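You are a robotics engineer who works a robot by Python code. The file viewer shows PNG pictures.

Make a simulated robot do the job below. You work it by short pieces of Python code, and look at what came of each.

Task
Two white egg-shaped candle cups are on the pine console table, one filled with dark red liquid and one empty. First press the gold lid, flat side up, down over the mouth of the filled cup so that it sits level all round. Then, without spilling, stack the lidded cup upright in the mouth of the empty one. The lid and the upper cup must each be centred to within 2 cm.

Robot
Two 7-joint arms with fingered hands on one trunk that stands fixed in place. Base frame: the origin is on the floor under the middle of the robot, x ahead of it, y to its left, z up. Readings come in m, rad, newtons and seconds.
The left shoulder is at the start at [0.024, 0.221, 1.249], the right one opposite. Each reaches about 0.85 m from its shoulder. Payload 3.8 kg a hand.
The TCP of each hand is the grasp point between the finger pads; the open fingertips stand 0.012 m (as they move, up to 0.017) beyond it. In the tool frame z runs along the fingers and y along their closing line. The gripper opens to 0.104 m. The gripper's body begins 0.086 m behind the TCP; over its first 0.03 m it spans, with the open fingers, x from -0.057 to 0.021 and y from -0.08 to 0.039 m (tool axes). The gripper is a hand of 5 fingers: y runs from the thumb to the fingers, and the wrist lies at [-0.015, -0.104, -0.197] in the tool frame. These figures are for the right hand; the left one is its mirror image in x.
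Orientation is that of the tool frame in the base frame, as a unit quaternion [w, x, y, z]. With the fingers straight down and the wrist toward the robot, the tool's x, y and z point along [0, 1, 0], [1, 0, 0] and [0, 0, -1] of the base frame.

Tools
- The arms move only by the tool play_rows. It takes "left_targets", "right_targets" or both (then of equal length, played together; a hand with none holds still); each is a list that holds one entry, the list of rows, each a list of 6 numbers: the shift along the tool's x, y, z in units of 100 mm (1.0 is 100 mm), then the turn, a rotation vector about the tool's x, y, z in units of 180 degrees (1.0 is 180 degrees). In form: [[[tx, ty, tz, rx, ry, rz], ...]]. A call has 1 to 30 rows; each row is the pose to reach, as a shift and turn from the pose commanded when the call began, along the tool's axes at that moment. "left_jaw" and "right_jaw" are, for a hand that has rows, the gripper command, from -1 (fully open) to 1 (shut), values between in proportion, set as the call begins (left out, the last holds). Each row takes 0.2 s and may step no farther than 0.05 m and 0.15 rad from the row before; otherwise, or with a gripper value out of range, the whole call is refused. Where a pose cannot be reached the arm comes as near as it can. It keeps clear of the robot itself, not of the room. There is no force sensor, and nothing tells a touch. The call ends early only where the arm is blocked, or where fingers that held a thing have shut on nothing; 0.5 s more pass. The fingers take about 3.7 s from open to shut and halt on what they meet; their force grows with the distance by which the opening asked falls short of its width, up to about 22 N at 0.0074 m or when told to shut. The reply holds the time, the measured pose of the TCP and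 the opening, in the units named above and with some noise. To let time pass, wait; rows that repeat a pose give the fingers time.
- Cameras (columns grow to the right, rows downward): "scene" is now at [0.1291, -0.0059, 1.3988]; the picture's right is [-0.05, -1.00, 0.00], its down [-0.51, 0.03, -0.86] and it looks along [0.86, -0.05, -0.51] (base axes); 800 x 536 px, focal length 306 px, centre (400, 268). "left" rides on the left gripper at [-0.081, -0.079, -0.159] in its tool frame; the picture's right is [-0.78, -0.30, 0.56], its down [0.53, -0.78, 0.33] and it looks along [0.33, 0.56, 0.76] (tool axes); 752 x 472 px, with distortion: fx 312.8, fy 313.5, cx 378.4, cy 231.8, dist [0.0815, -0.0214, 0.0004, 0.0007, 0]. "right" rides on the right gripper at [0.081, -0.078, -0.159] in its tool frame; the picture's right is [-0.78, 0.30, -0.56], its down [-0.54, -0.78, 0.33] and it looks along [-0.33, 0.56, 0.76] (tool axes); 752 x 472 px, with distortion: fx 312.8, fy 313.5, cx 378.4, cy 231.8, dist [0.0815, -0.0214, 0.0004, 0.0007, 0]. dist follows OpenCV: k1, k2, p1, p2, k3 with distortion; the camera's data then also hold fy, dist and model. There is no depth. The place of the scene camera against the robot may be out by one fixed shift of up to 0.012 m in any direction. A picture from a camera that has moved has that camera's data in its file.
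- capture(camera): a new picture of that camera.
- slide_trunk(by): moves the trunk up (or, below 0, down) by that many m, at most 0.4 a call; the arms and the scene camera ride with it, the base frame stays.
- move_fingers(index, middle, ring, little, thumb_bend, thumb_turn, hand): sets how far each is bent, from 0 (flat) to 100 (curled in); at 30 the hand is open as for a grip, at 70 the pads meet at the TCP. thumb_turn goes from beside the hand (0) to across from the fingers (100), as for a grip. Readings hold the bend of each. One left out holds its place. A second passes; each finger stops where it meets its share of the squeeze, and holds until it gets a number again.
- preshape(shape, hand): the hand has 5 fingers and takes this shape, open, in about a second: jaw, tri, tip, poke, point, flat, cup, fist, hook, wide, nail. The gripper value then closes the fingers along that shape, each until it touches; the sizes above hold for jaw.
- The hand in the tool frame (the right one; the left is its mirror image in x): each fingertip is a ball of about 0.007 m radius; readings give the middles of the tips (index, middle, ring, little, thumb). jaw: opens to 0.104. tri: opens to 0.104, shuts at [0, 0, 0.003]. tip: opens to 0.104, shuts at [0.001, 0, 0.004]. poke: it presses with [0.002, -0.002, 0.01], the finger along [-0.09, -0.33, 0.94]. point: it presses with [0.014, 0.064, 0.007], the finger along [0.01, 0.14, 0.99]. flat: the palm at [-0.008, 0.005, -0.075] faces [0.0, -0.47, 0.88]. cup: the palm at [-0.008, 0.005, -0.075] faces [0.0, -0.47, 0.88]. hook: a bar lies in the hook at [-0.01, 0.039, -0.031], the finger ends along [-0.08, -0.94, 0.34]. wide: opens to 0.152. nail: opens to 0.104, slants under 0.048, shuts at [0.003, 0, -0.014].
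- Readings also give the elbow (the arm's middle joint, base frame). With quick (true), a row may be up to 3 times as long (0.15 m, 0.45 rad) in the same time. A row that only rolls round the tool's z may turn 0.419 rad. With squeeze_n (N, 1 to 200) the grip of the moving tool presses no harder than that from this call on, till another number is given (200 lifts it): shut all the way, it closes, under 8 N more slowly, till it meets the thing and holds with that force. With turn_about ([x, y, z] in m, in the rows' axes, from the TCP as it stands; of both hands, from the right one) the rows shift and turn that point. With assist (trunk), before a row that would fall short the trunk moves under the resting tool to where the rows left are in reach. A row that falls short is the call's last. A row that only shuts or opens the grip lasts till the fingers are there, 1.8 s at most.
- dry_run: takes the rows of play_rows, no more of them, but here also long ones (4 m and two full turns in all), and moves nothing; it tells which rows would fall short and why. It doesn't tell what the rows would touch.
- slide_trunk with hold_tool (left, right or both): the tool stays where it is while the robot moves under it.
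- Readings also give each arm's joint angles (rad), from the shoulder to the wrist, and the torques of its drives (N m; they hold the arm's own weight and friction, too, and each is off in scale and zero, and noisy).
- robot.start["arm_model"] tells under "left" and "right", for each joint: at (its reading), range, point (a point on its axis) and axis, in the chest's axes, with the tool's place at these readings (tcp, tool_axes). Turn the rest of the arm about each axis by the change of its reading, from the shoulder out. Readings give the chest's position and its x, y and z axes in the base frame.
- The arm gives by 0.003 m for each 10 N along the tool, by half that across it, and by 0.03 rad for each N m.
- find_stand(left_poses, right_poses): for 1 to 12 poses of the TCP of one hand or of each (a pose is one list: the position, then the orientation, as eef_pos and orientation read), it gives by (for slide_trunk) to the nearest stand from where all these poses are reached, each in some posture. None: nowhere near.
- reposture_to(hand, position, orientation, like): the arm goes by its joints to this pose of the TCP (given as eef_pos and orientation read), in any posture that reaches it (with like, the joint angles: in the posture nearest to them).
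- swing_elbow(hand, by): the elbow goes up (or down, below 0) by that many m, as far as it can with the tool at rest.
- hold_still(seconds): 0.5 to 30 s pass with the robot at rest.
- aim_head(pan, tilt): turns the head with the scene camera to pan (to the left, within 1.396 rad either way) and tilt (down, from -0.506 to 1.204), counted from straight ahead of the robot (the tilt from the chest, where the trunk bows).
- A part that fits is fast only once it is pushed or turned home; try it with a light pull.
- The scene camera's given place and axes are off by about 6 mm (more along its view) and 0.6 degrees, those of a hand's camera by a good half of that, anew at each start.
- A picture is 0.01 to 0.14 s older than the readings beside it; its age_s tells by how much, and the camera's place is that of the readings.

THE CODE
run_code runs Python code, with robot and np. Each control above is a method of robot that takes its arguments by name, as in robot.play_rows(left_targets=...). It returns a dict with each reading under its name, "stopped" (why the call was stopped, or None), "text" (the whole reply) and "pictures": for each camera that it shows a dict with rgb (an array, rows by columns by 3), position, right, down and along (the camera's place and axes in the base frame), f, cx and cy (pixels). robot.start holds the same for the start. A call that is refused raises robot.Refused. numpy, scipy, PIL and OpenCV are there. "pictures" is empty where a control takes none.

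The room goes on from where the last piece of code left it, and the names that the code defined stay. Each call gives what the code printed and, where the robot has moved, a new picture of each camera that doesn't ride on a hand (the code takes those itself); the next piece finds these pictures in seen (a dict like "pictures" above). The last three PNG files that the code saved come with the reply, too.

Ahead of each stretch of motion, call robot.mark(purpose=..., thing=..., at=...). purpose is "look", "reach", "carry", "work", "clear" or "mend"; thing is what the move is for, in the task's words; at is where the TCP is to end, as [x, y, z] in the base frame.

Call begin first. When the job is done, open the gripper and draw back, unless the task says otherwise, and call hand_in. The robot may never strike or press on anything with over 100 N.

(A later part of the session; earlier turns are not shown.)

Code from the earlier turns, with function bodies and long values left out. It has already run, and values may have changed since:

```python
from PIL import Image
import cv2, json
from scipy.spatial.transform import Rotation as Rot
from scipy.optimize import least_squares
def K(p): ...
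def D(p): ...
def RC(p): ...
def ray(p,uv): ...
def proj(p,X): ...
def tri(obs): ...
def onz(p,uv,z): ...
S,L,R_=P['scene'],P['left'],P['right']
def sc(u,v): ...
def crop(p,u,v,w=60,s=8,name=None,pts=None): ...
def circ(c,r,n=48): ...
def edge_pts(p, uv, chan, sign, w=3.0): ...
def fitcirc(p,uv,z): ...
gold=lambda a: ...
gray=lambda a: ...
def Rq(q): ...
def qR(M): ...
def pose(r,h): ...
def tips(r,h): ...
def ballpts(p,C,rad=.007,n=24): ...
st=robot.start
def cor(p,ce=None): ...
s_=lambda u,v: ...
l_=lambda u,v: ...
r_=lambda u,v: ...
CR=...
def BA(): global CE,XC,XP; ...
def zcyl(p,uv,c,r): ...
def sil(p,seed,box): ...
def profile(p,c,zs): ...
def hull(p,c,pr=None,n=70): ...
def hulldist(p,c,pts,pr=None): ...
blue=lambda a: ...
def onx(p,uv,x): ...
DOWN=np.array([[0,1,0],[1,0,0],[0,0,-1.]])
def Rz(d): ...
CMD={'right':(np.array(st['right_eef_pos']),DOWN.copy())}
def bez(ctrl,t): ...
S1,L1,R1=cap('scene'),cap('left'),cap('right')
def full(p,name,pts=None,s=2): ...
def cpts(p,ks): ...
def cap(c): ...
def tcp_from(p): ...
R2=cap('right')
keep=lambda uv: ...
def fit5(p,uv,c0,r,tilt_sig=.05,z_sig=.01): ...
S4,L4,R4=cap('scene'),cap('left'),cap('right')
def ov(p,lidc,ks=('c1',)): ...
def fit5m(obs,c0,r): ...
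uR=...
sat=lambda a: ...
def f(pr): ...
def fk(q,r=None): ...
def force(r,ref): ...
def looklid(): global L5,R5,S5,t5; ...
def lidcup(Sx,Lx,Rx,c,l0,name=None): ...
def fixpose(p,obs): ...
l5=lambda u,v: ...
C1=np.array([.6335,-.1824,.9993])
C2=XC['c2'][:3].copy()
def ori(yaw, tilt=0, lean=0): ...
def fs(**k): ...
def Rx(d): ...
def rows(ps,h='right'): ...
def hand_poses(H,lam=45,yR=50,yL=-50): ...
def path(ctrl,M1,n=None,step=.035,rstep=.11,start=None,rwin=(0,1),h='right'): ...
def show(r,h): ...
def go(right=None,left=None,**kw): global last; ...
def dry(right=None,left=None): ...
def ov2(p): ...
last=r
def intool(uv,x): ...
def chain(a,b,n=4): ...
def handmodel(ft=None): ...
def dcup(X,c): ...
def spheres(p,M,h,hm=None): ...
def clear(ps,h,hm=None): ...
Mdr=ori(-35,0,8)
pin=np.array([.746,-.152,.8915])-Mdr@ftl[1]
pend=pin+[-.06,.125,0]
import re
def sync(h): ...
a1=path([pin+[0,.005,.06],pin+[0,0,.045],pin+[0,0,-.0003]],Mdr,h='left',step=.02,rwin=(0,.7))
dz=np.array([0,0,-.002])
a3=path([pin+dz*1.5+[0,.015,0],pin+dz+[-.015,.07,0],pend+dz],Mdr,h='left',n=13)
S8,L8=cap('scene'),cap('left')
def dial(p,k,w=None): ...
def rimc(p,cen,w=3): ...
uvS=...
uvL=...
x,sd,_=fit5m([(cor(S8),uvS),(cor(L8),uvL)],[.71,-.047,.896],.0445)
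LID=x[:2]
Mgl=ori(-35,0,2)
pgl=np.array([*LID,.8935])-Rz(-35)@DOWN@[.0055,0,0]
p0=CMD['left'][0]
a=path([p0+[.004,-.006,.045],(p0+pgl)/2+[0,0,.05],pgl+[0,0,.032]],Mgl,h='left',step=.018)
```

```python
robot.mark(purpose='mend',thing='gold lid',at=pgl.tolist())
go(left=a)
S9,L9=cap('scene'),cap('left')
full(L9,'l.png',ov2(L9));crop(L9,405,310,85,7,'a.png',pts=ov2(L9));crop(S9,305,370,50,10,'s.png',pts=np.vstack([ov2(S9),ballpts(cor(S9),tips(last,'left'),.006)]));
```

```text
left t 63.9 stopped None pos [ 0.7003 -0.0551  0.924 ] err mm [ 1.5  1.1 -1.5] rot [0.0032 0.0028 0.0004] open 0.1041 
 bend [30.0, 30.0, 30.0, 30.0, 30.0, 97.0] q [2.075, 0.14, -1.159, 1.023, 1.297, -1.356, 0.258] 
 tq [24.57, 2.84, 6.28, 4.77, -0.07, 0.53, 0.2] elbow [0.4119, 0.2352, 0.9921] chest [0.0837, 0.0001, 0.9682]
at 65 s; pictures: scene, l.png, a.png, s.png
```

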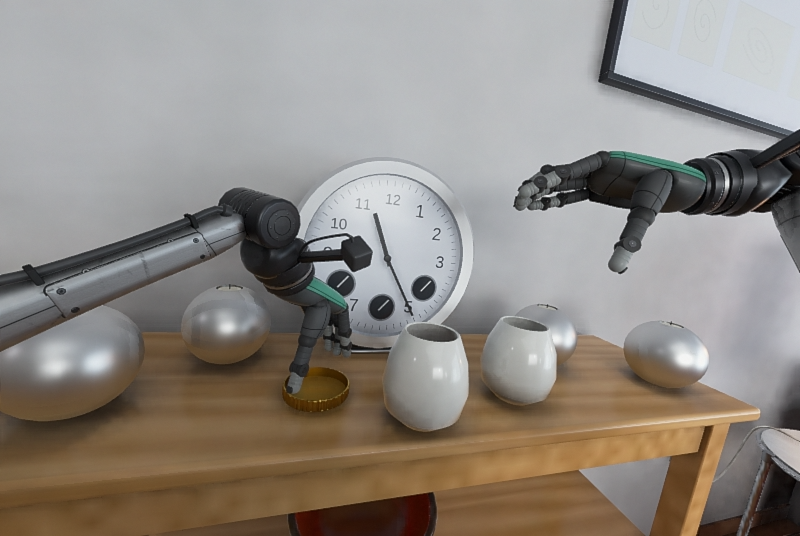

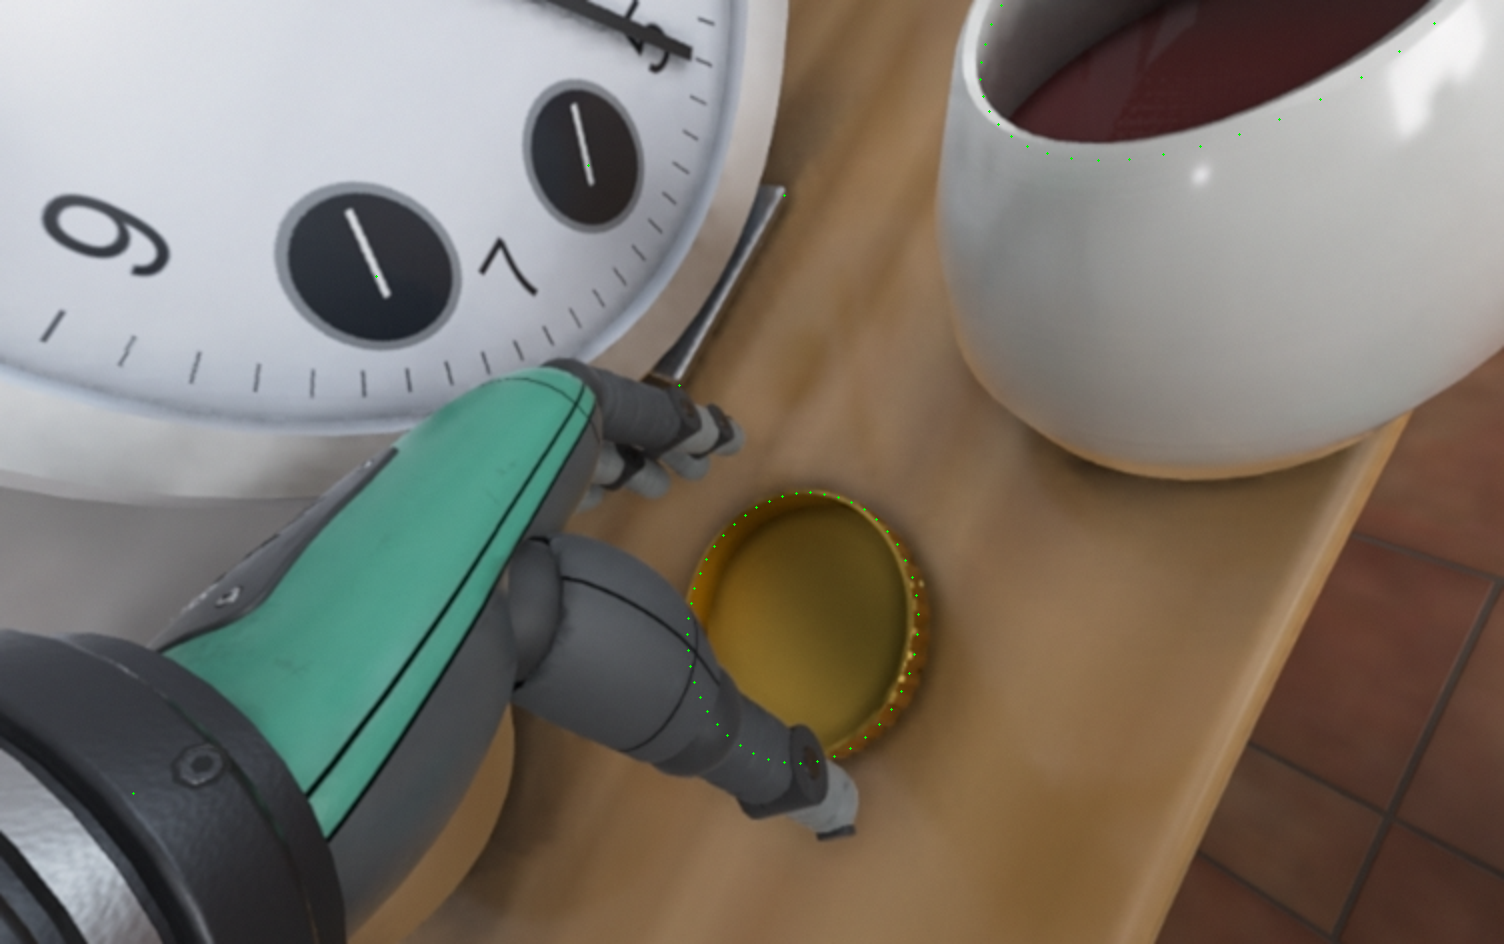

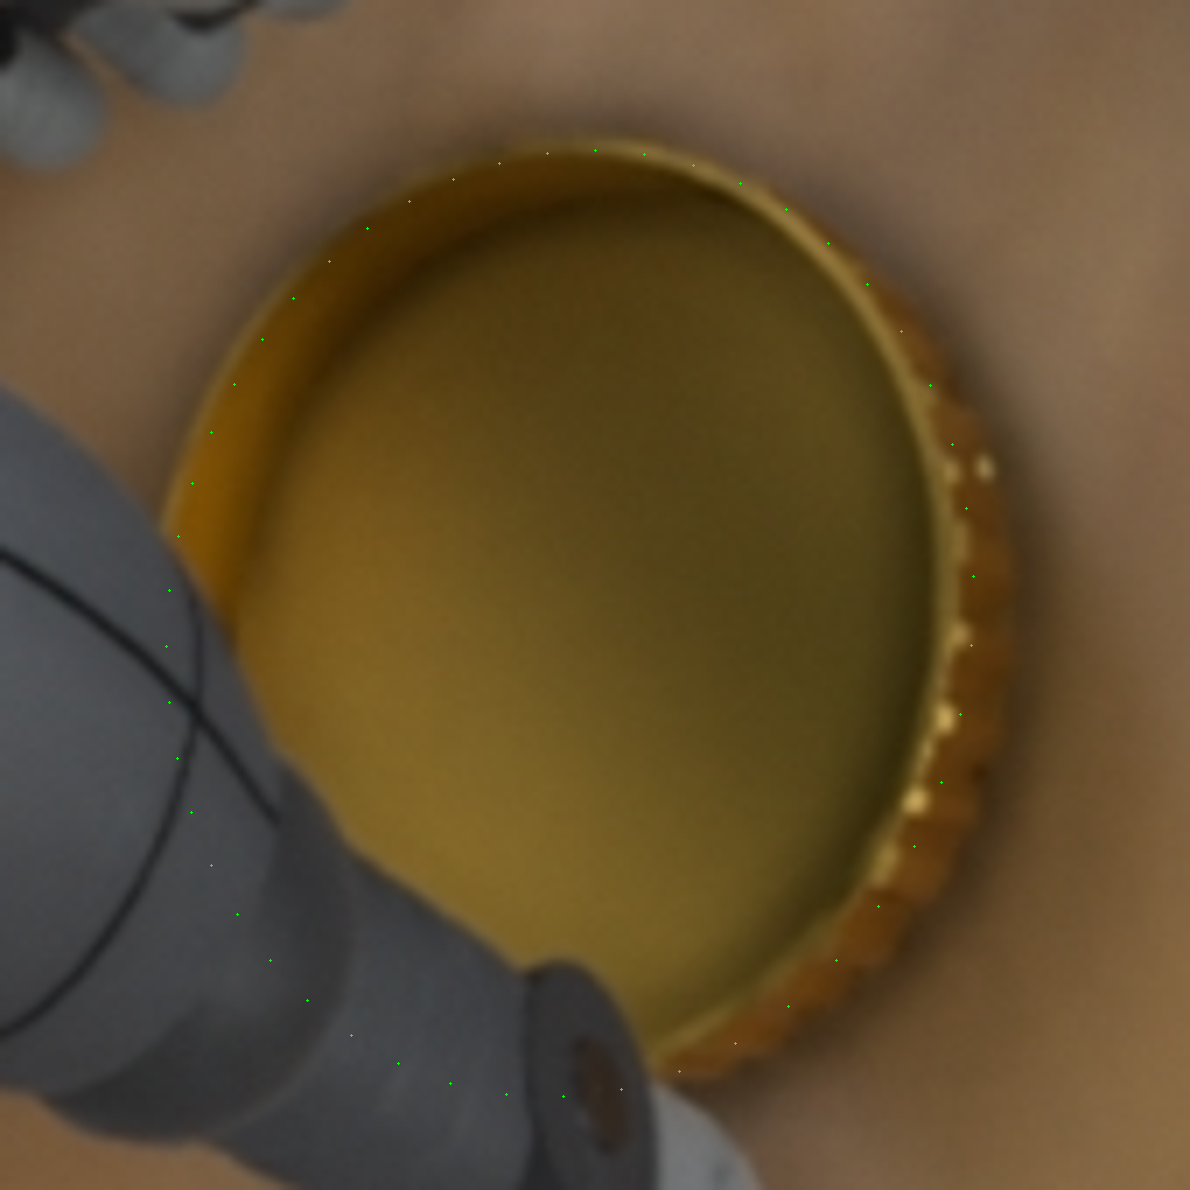

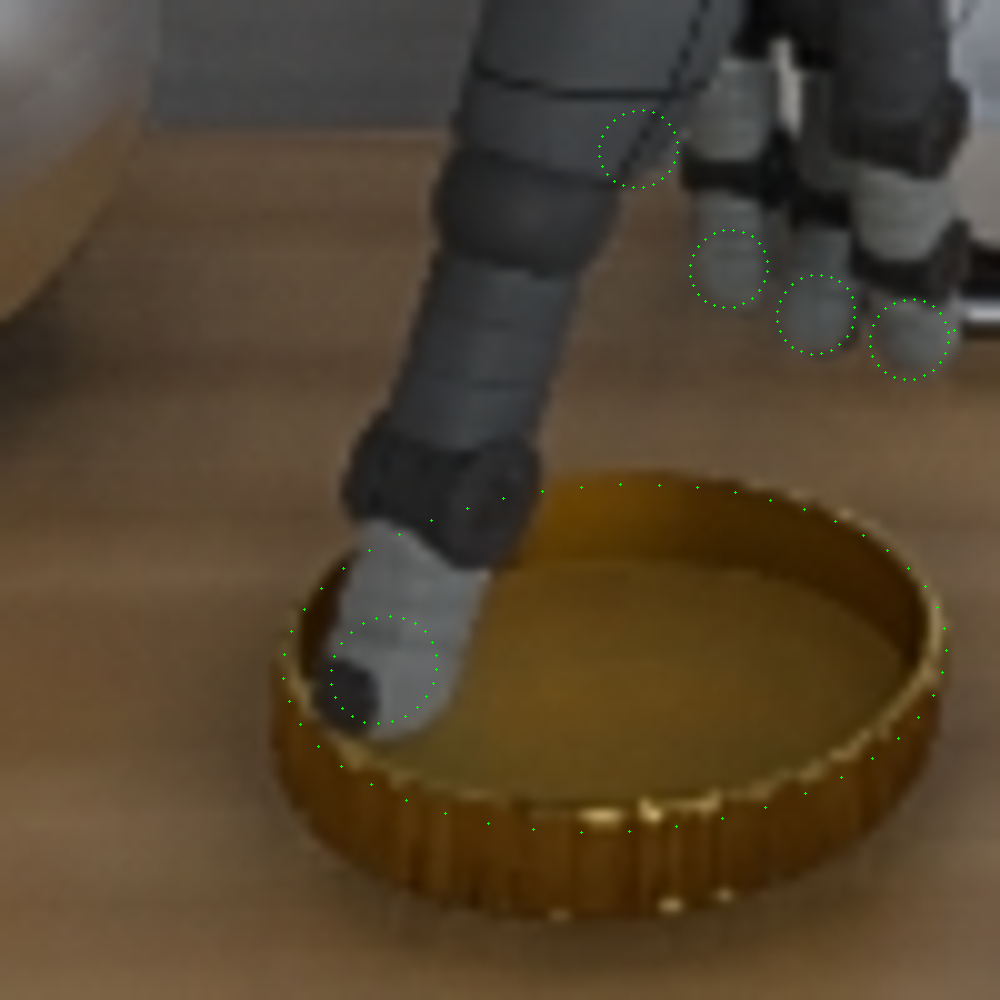

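```python
def mk_tool(p,h):
    q=cor(p);p0,M0=pose(st,h);w=dict(q);w['position']=M0.T@(q['position']-p0);w['right'],w['down'],w['along']=RC(q)@M0;return w
TC={'left':mk_tool(L,'left'),'right':mk_tool(R_,'right')}
for h in TC:print(h,TC[h]['position'])
def tcam(p):
    w=dict(TC[p['name']]);w['rgb']=p['rgb'];return w
def fit3(p,uv,c0,r,n):
    d=ray(p,uv);o=p['position'];n=np.array(n,float)
    def f(x):
        t=((x-o)@n)/(d@n);return (np.linalg.norm(o+d*t[:,None]-x,axis=1)-r)/.0002
    return least_squares(f,c0,loss='soft_l1',x_scale=.001).x
uv=np.array([(163,520),(200,415),(260,315),(340,230),(440,172),(540,143),(620,140),(700,158),(780,205),(850,280),(905,355),(940,445),(958,560),(953,670),(920,790),(880,875),(800,965),(700,1040)])/7+[320,225]
pl,Ml=pose(last,'left')
x=fit3(tcam(L9),uv,[.005,0,.028],.0445,Ml[2]);print(x,pl+Ml@x)
Lf=fixpose(L9,{'d1':dial(L9,'d1',7),'d2':dial(L9,'d2',7),'sl':(675/2,377/2),'sr':(781/2,189/2)})
print(fit3(Lf,uv,[.7,-.05,.896],.0445,[0,0,1]),'tcp',Lf['position']-Ml@TC['left']['position'])
uvS=np.array([(560,474),(640,470),(750,482),(850,517),(915,572),(942,640),(915,705),(840,762),(740,798),(620,816),(500,806),(400,780),(300,700),(280,650),(310,580)])/10+[255,320]
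print(fit5m([(cor(S9),uvS),(Lf,uv)],[.71,-.047,.896],.0445))
print('first grip, right:',fit5m([(tcam(R4),uR)],[-.005,0,-.001],.0445))
```

```text
left [-0.0847 -0.077  -0.1596]
right [ 0.0784 -0.0773 -0.1634]
[ 0.0068 -0.0003  0.0275] [ 0.7033 -0.05    0.8963]
fix [-0.003   0.0016  0.0008  0.0027  0.0028  0.0011]
[ 0.6996 -0.0496  0.898 ] tcp [ 0.6968 -0.0555  0.926 ]
(array([ 0.6986, -0.0498,  0.9003,  0.0116, -0.018 ]), array([0.0002, 0.0002, 0.0003, 0.0045, 0.0095]), np.float64(15.891172674804686))
first grip, right: (array([-0.0069,  0.0024, -0.0006,  0.0195,  0.0122]), array([0.0007, 0.0012, 0.0024, 0.0117, 0.025 ]), np.float64(1.1990788634735172))
at 65 s; pictures: none, as the robot has not moved
```

```python
pgl=CMD['left'][0]+[0,0,-.0305]
robot.mark(purpose='mend',thing='gold lid',at=pgl.tolist())
go(left=path([pgl],Mgl,h='left',n=5))
La=cap('left');Sa=cap('scene')
r=go(left=[CMD['left']]*3,left_jaw=-.33);print(r['left_fingertips'])
S9,L9=cap('scene'),cap('left')
Image.fromarray(np.hstack([crop(La,385,310,105,4,pts=proj(tcam(La),circ([.0058,0,-.003],.0445))),crop(L9,385,310,105,4,pts=proj(tcam(La),circ([.0058,0,-.003],.0445)))])).save('a.png')
Image.fromarray(np.hstack([crop(Sa,312,385,42,10),crop(S9,312,385,42,10)])).save('s.png')
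```

```text
left t 67.4 stopped None pos [ 0.6984 -0.0558  0.8941] err mm [-0.4  0.4 -0.9] rot [0.0032 0.0028 0.0004] open 0.1041 
 bend [30.0, 30.0, 30.0, 30.0, 30.0, 97.0] q [2.037, 0.178, -1.208, 1.094, 1.295, -1.306, 0.297] 
 tq [22.79, 1.52, 7.2, 4.74, -0.11, 0.58, 0.18] elbow [0.4138, 0.2463, 0.9787] chest [0.0854, -0.0004, 0.9666]
left t 70.2 stopped None pos [ 0.6986 -0.0562  0.894 ] err mm [-0.2  0.  -1. ] rot [ 0.0041  0.001  -0.0014] open 0.0879 
 bend [37.0, 36.0, 40.0, 40.0, 37.0, 98.0] q [2.037, 0.178, -1.208, 1.094, 1.293, -1.302, 0.295] 
 tq [22.82, 1.8, 6.93, 4.52, -0.1, 0.25, 0.15] elbow [0.4097, 0.2477, 0.9803] chest [0.0852, -0.0004, 0.9667]
[[-0.0065, 0.0491, 0.0048], [0.0109, 0.0522, 0.0039], [0.0279, 0.0466, 0.0001], [0.0431, 0.0477, -0.0148], [-0.0017, -0.0485, 0.0041]]
at 72 s; pictures: scene, a.png, s.png
```

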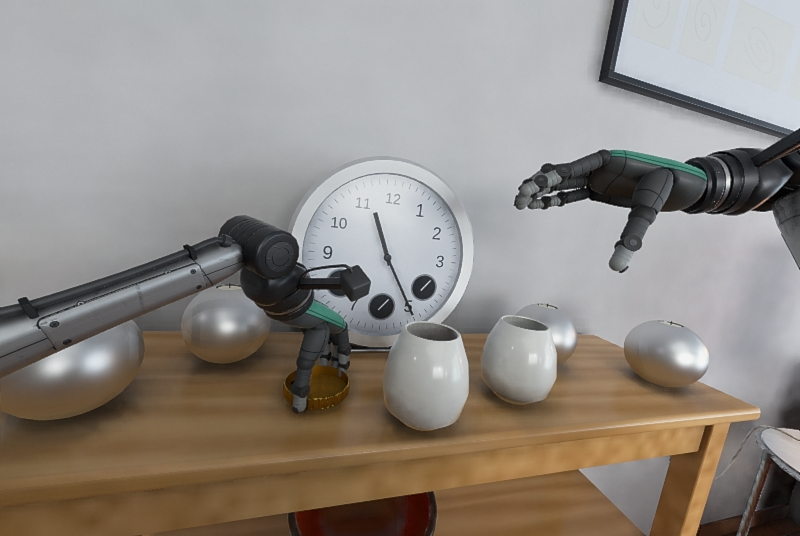

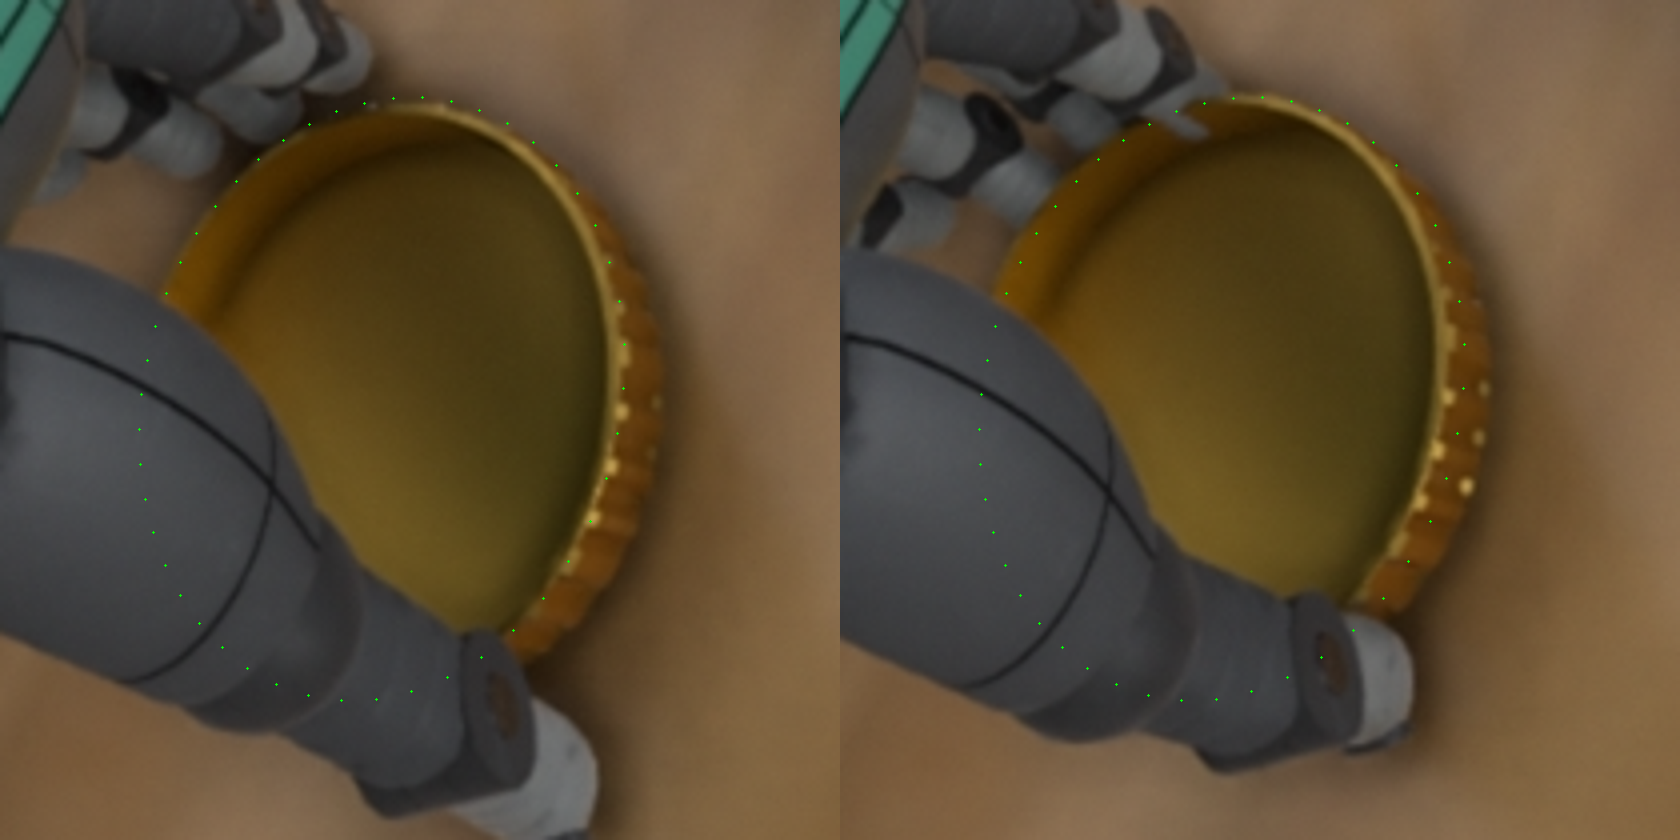

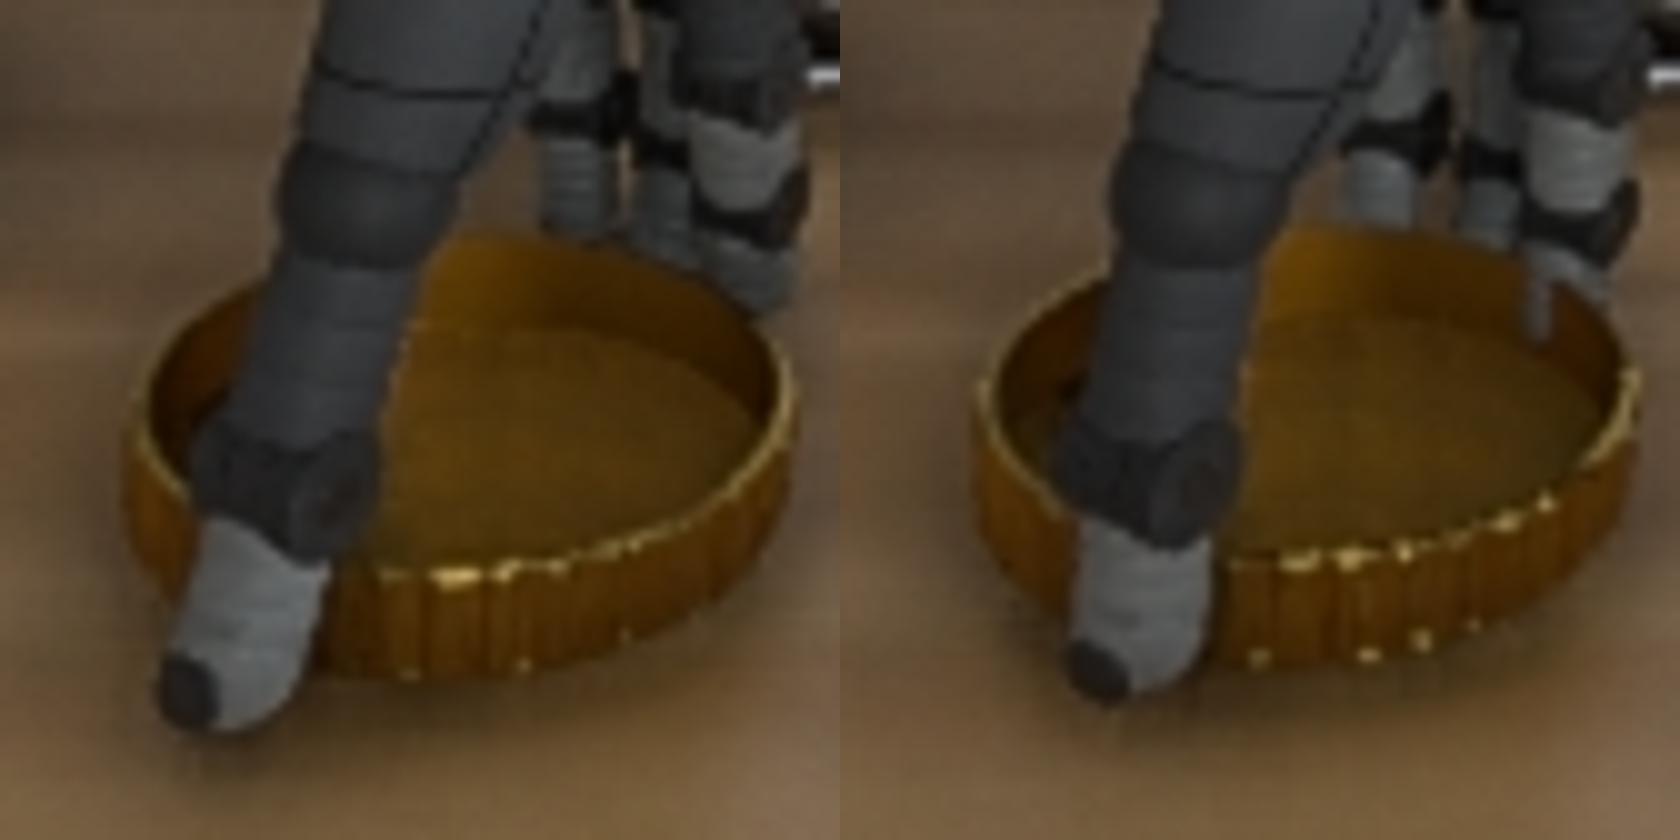

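```python
H=np.array([.675,-.02,1.11]);(pR,MR),(pL,ML)=hand_poses(H)
b1=path([pgl+[0,0,.03]],Mgl,h='left',n=5)
b2=path([pgl+[-.01,0.01,.20],pL],ML,start=b1[-1],n=28,rwin=(.05,1))
print(clear(b2,'left'),Rot.from_matrix(Mgl.T@ML).magnitude(),max(Rot.from_matrix(a[1].T@b[1]).magnitude() for a,b in zip(b2,b2[1:])))
def hh(a,b,hml=None,hmr=None):
    X,r=spheres(*a,'left',hml);Y,s=spheres(*b,'right',hmr);return float((np.linalg.norm(X[:,None]-Y,axis=2)-r[:,None]-s).min())
print(min(hh(x,CMD['right']) for x in b2),hh((pL,ML),(pR,MR)),clear([(pR,MR)],'right'))
if dry(left=b1+b2[1::2]):
    robot.mark(purpose='mend',thing='gold lid',at=pL.tolist())
    r=go(left=b1);print(r['left_fingertips'])
    Sa,La=cap('scene'),cap('left')
    Image.fromarray(np.hstack([crop(La,385,310,105,4,pts=proj(tcam(La),circ([.0058,0,-.003],.0445))),crop(Sa,312,365,42,10)])).save('a.png')
```

```text
{'c1': 0.0768, 'c2': 0.2031, 'ball': 0.0072, 'clock': 0.0396, 'table': 0.0369} 2.536217181027186 0.12240121000823379
0.1568951901336525 0.046453621177777786 {'c1': 0.1176, 'c2': 0.1676, 'ball': 0.1638, 'clock': 0.0696, 'table': 0.1926}
every row is in reach
left fingertips at the last pose, as now bent (base frame): [[0.715, -0.041, 1.088], [0.704, -0.05, 1.078], [0.688, -0.052, 1.07], [0.677, -0.05, 1.053], [0.648, 0.009, 1.137]]
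left t 75.4 stopped None pos [ 0.6998 -0.0579  0.9234] err mm [ 1.  -1.7 -1.6] rot [ 0.0032  0.0028 -0.0014] open 0.0872 
 bend [38.0, 36.0, 40.0, 40.0, 37.0, 99.0] q [2.086, 0.143, -1.178, 1.03, 1.312, -1.347, 0.269] 
 tq [23.55, 1.77, 6.35, 5.44, -0.03, 0.47, 0.25] elbow [0.4122, 0.2388, 0.9932] chest [0.0853, -0.0005, 0.9667]
[[-0.0065, 0.0491, 0.0048], [0.0109, 0.0507, 0.0048], [0.0279, 0.0466, 0.0001], [0.0431, 0.0477, -0.0148], [0.0002, -0.0483, 0.0039]]
at 77 s; pictures: scene, a.png
```

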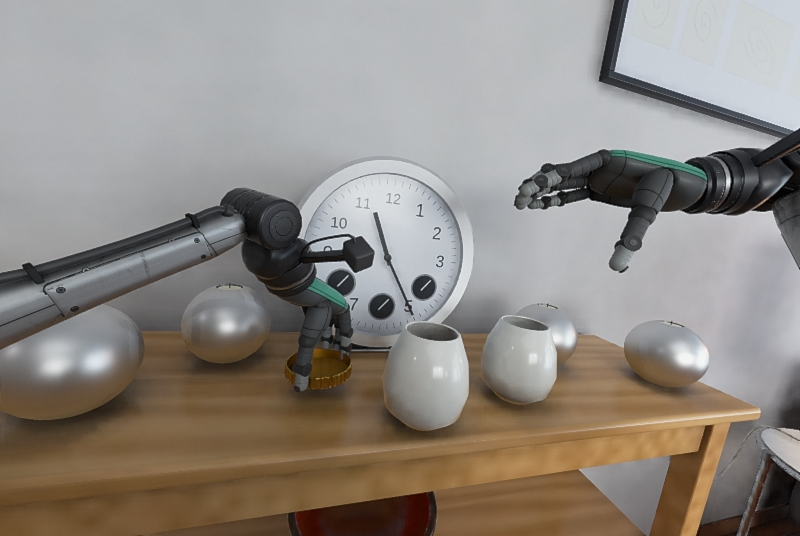

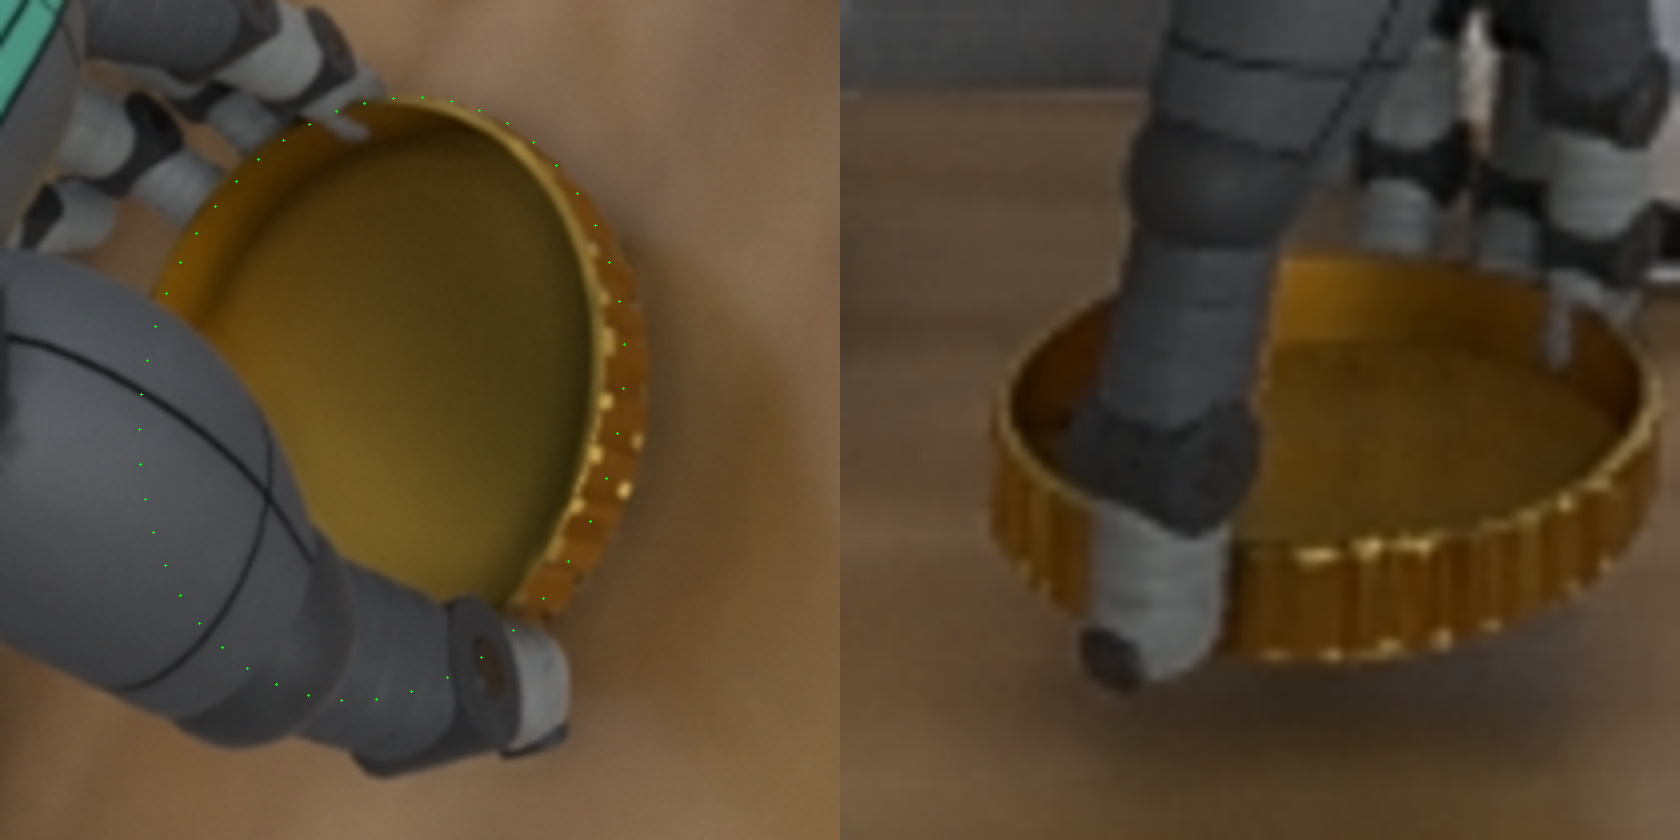

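```python
H=np.array([.665,-.05,1.145]);(pR,MR),(pL,ML)=hand_poses(H)
b2=path([pgl+[-.015,0.005,.22],pL],ML,h='left',n=28,rwin=(.08,1))
r2=path([pR-.07*MR[:,2]+[-.02,-.06,0],pR-.07*MR[:,2]],MR,n=28)
cl=clear(b2,'left');print(cl,clear(r2,'right'),min(hh(a,b) for a,b in zip(b2,r2)))
if cl['ball']>.035 and dry(left=b2,right=r2):
    robot.mark(purpose='mend',thing='gold lid',at=pL.tolist())
    r=go(left=b2,right=r2,right_jaw=-1);print(r['left_fingertips'],r['right_fingertips'])
    Sa,La,Ra=cap('scene'),cap('left'),cap('right')
    full(La,'l.png');full(Ra,'r.png');u,v=proj(cor(Sa),H)[0];crop(Sa,u+15,v-10,75,8,'s.png')
```

```text
{'c1': 0.0767, 'c2': 0.2029, 'ball': 0.0373, 'clock': 0.0398, 'table': 0.0374} {'c1': 0.1447, 'c2': 0.1554, 'ball': 0.2727, 'clock': 0.0796, 'table': 0.2361} 0.08216024117781529
every row is in reach
left fingertips at the last pose, as now bent (base frame): [[0.705, -0.071, 1.123], [0.694, -0.08, 1.113], [0.677, -0.082, 1.105], [0.667, -0.08, 1.088], [0.638, -0.021, 1.172]]
right fingertips at the last pose, as now bent (base frame): [[0.693, -0.063, 1.232], [0.707, -0.07, 1.225], [0.72, -0.079, 1.22], [0.727, -0.101, 1.223], [0.623, -0.13, 1.167]]
right t 85.2 stopped None pos [ 0.6602 -0.0988  1.2006] err mm [-0.6  0.7  1.1] rot [-0.0008 -0.0044  0.0008] open 0.0976 
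 bend [31.0, 30.0, 30.0, 33.0, 33.0, 97.0] q [2.162, 0.382, -0.494, 0.862, 1.707, -1.445, -0.061] 
 tq [16.27, 0.07, 2.92, 4.24, 0.57, 1.3, 0.03] elbow [0.3904, -0.3197, 1.0326] chest [0.0857, -0.0002, 0.9673]
left t 85.2 stopped None pos [ 0.6699 -0.0444  1.1434] err mm [ 0.7 -0.4 -0.6] rot [0.0051 0.001  0.0013] open 0.0869 
 bend [38.0, 36.0, 40.0, 40.0, 37.0, 99.0] q [1.56, 0.391, -0.66, 1.545, 1.805, -0.543, 2.07] 
 tq [21.87, 2.45, 5.91, 7.52, 0.44, 0.67, 0.22] elbow [0.3859, 0.3138, 0.8619] chest [0.0857, -0.0002, 0.9673]
[[-0.0062, 0.0484, 0.0052], [0.0109, 0.0507, 0.0048], [0.0286, 0.0459, 0.0011], [0.0431, 0.0477, -0.0148], [0.0, -0.0488, 0.0042]] [[0.0059, 0.0578, 0.0036], [-0.0107, 0.0589, 0.0035], [-0.0279, 0.0603, -0.0006], [-0.0415, 0.0536, -0.0168], [-0.0004, -0.0581, 0.0023]]
at 87 s; pictures: scene, l.png, r.png, s.png
```

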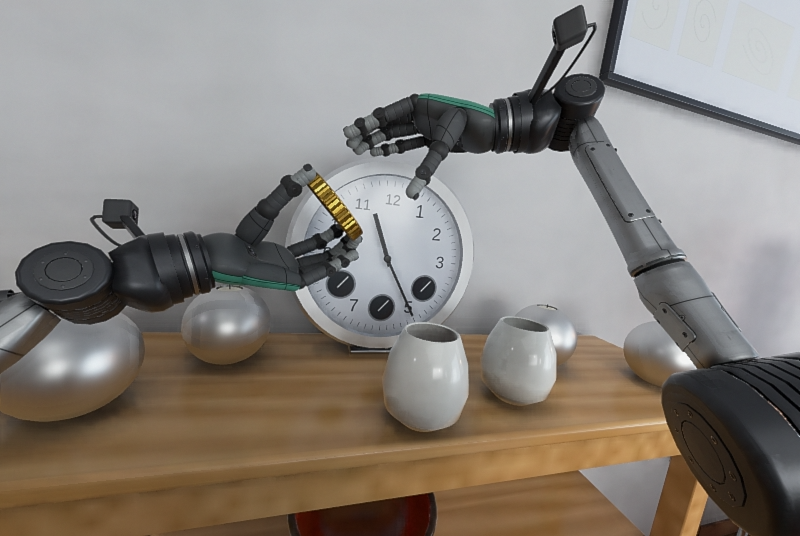

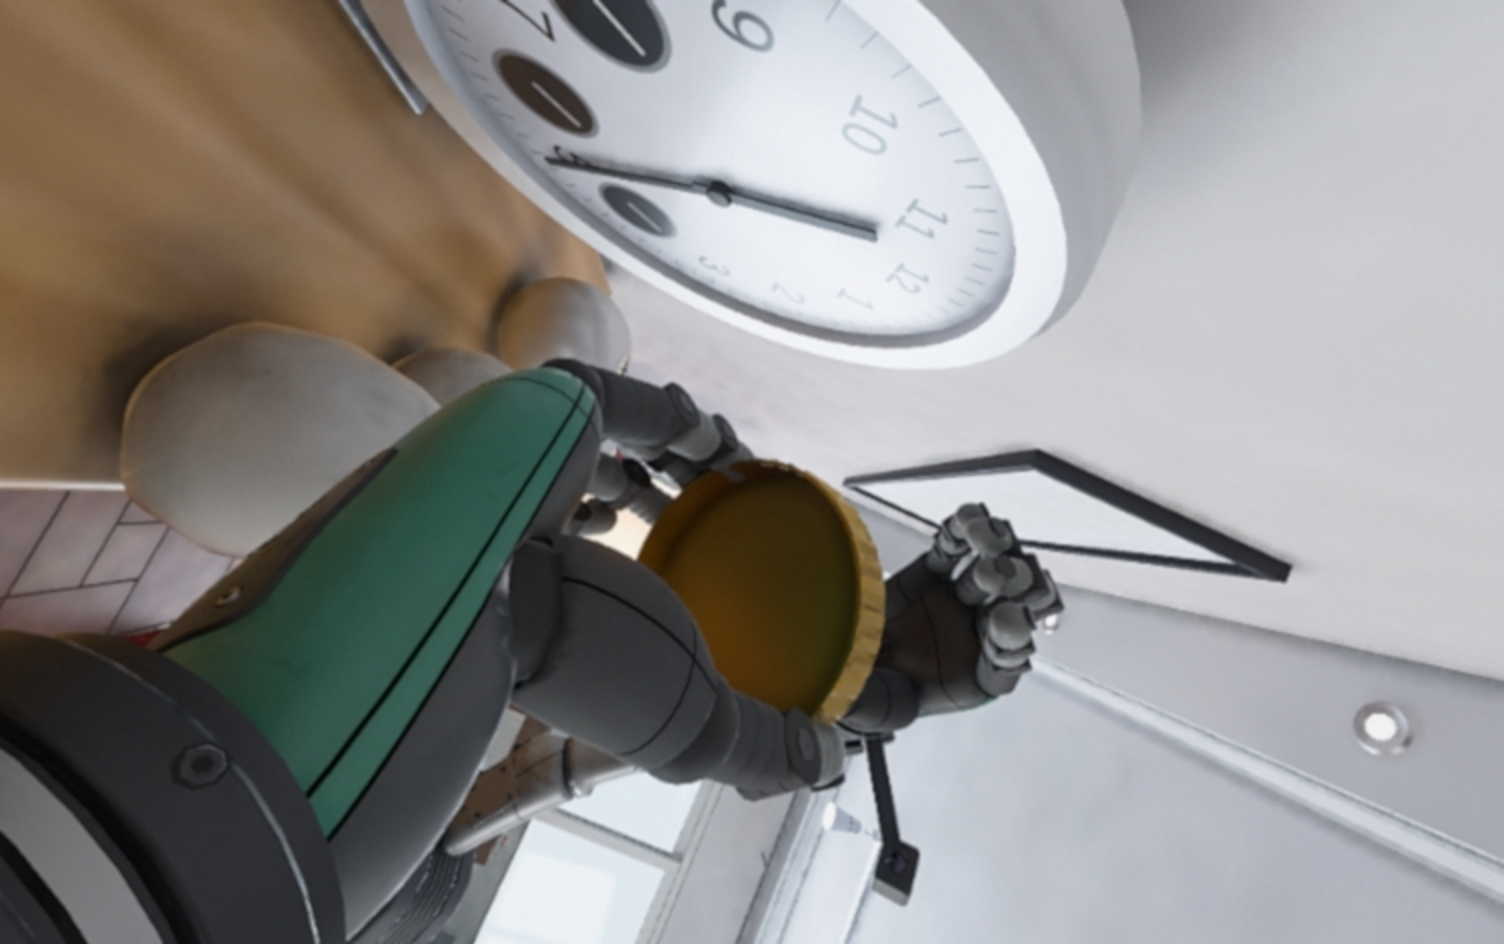

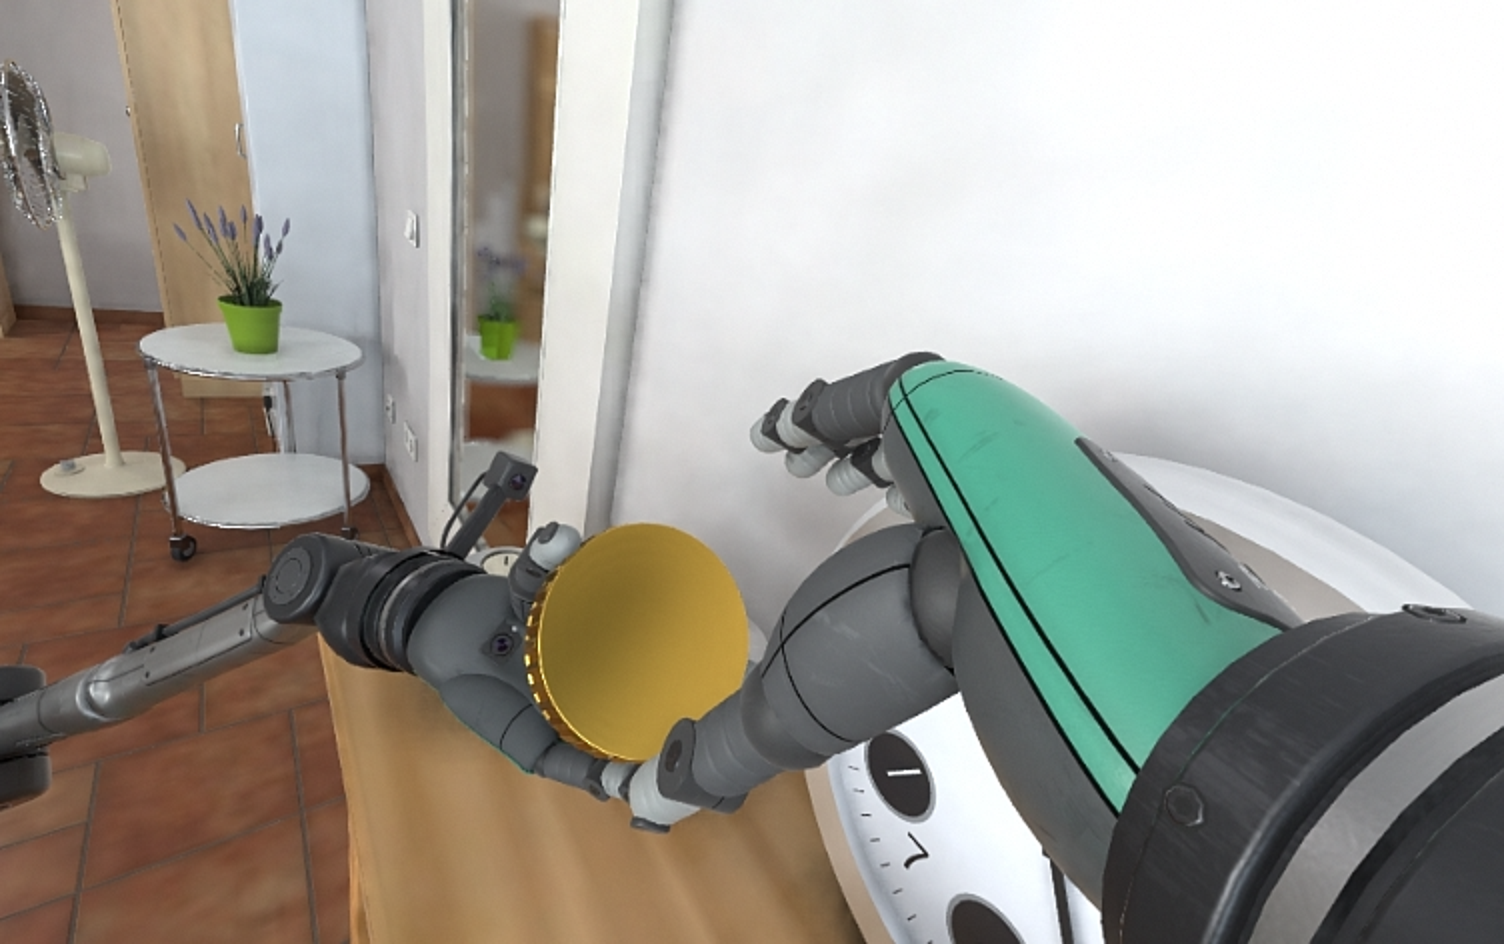

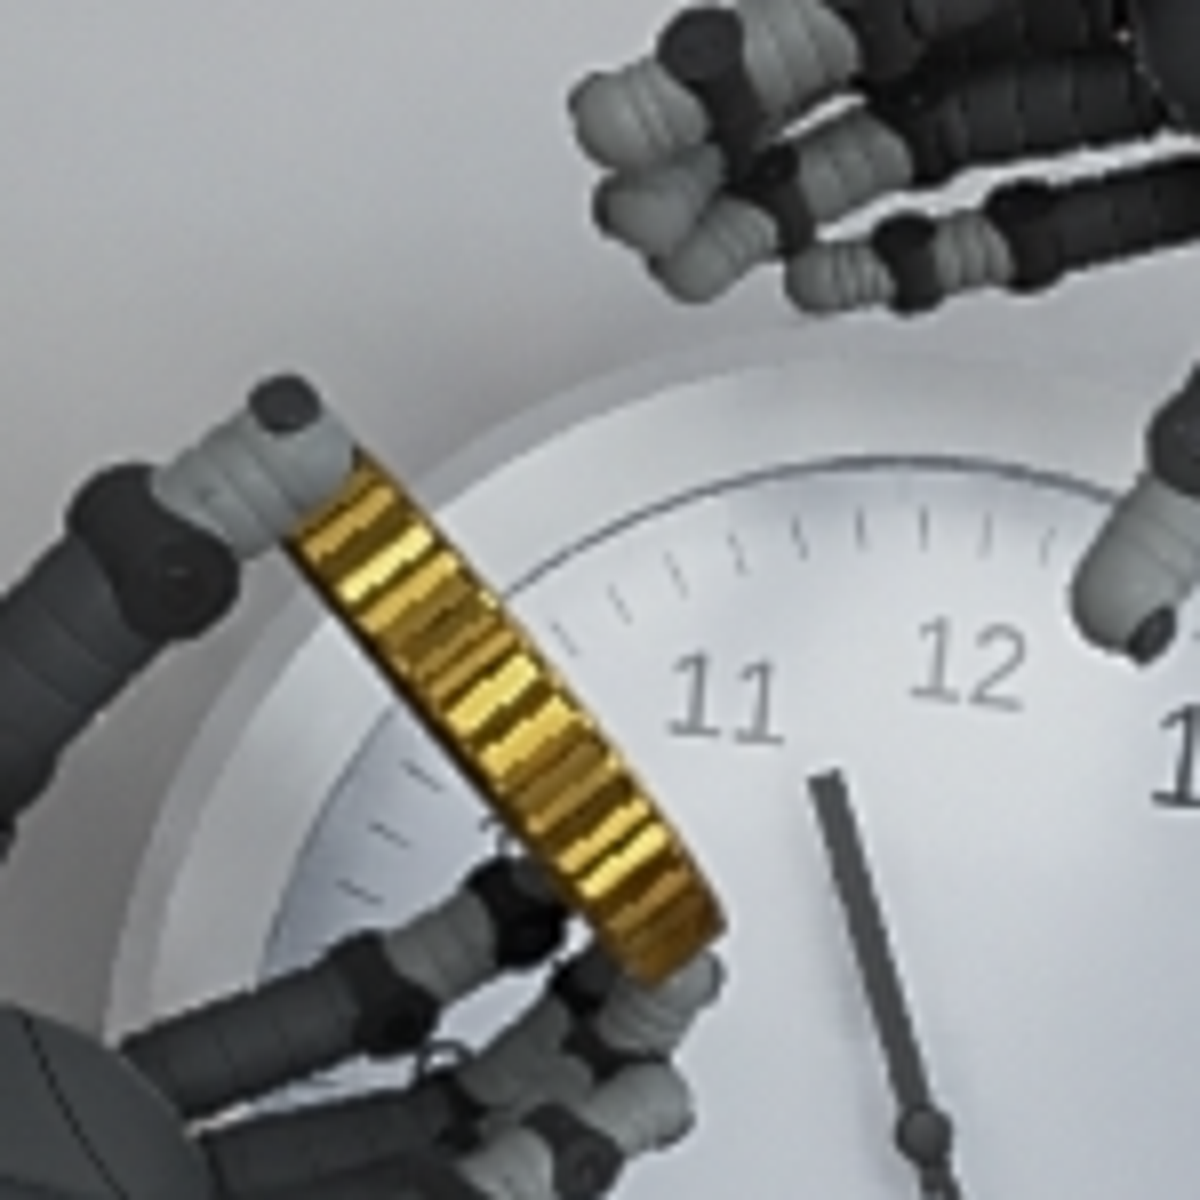

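```python
print('ref R2',fit3(tcam(R2),CR['lid'][-1][1],[-.005,0,0],.0445,[0,0,1]),'R4',fit3(tcam(R4),uR,[-.005,0,0],.0445,[0,0,1]),'R1',fit3(tcam(R1),CR['lid'][-2][1],[-.005,0,.06],.0445,[0,0,1]),fit5m([(tcam(R1),CR['lid'][-2][1])],[-.005,0,.06],.0445))
def circn(x,r,n=48,d=0):
    nn=np.array([x[3],x[4],1.]);nn/=np.linalg.norm(nn);a=np.cross([0,1,0],nn);a/=np.linalg.norm(a);b=np.cross(nn,a);t=np.linspace(0,2*np.pi,n,endpoint=False)
    return x[:3]+d*nn+r*(np.outer(np.cos(t),a)+np.outer(np.sin(t),b))
def inR(p):
    q=cor(p);p0,M0=pose(p['r'],'right');w=dict(q);w['position']=M0.T@(q['position']-p0);w['right'],w['down'],w['along']=RC(q)@M0;return w
uv=np.array([(640,523),(700,542),(740,595),(748,640),(590,538),(555,575),(538,640),(552,705),(590,745),(635,760)])/2
x=fit5m([(tcam(Ra),uv)],[-.005,0,.066],.0445)[0]
uvR=edge_pts(Ra,proj(tcam(Ra),circn(x,.0445,60)),gold,-1,1.5);uvR=uvR[~((uvR[:,0]>320)&(uvR[:,1]>335))]
print(fit5m([(tcam(Ra),uvR)],x[:3],.0445));x=fit5m([(tcam(Ra),uvR)],x[:3],.0445)[0]
def ovl(p,x):
    q=tcam(p) if p['name']=='right' else inR(p)
    return np.vstack([proj(q,circn(x,.0445)),proj(q,circn(x,.0445,d=.0155)),ballpts(q,np.array(p['r']['right_fingertips']),.006)])
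Image.fromarray(np.hstack([crop(Ra,320,320,70,6,pts=uvR),crop(La,420,300,105,4,pts=ovl(La,x))])).save('a.png')
crop(Sa,365,190,75,8,'s.png',pts=ovl(Sa,x));
print('left tool z in right frame',pose(last,'right')[1].T@pose(last,'left')[1]@[.035,0,1])
```

```text
ref R2 [-0.006  -0.0006  0.0002] R4 [-0.0068  0.0021 -0.0012] R1 [-0.0057  0.0056  0.0652] (array([-0.0056,  0.0053,  0.0646,  0.0085, -0.0023]), array([0.0002, 0.0003, 0.0009, 0.009 , 0.0097]), np.float64(2.9436534554609777))
(array([-0.0079, -0.0023,  0.0696,  0.0062,  0.006 ]), array([0.0003, 0.0003, 0.001 , 0.0091, 0.012 ]), np.float64(9.212411637411735))
left tool z in right frame [-0.0008 -0.0363 -1.    ]
at 87 s; pictures: a.png, s.png
```

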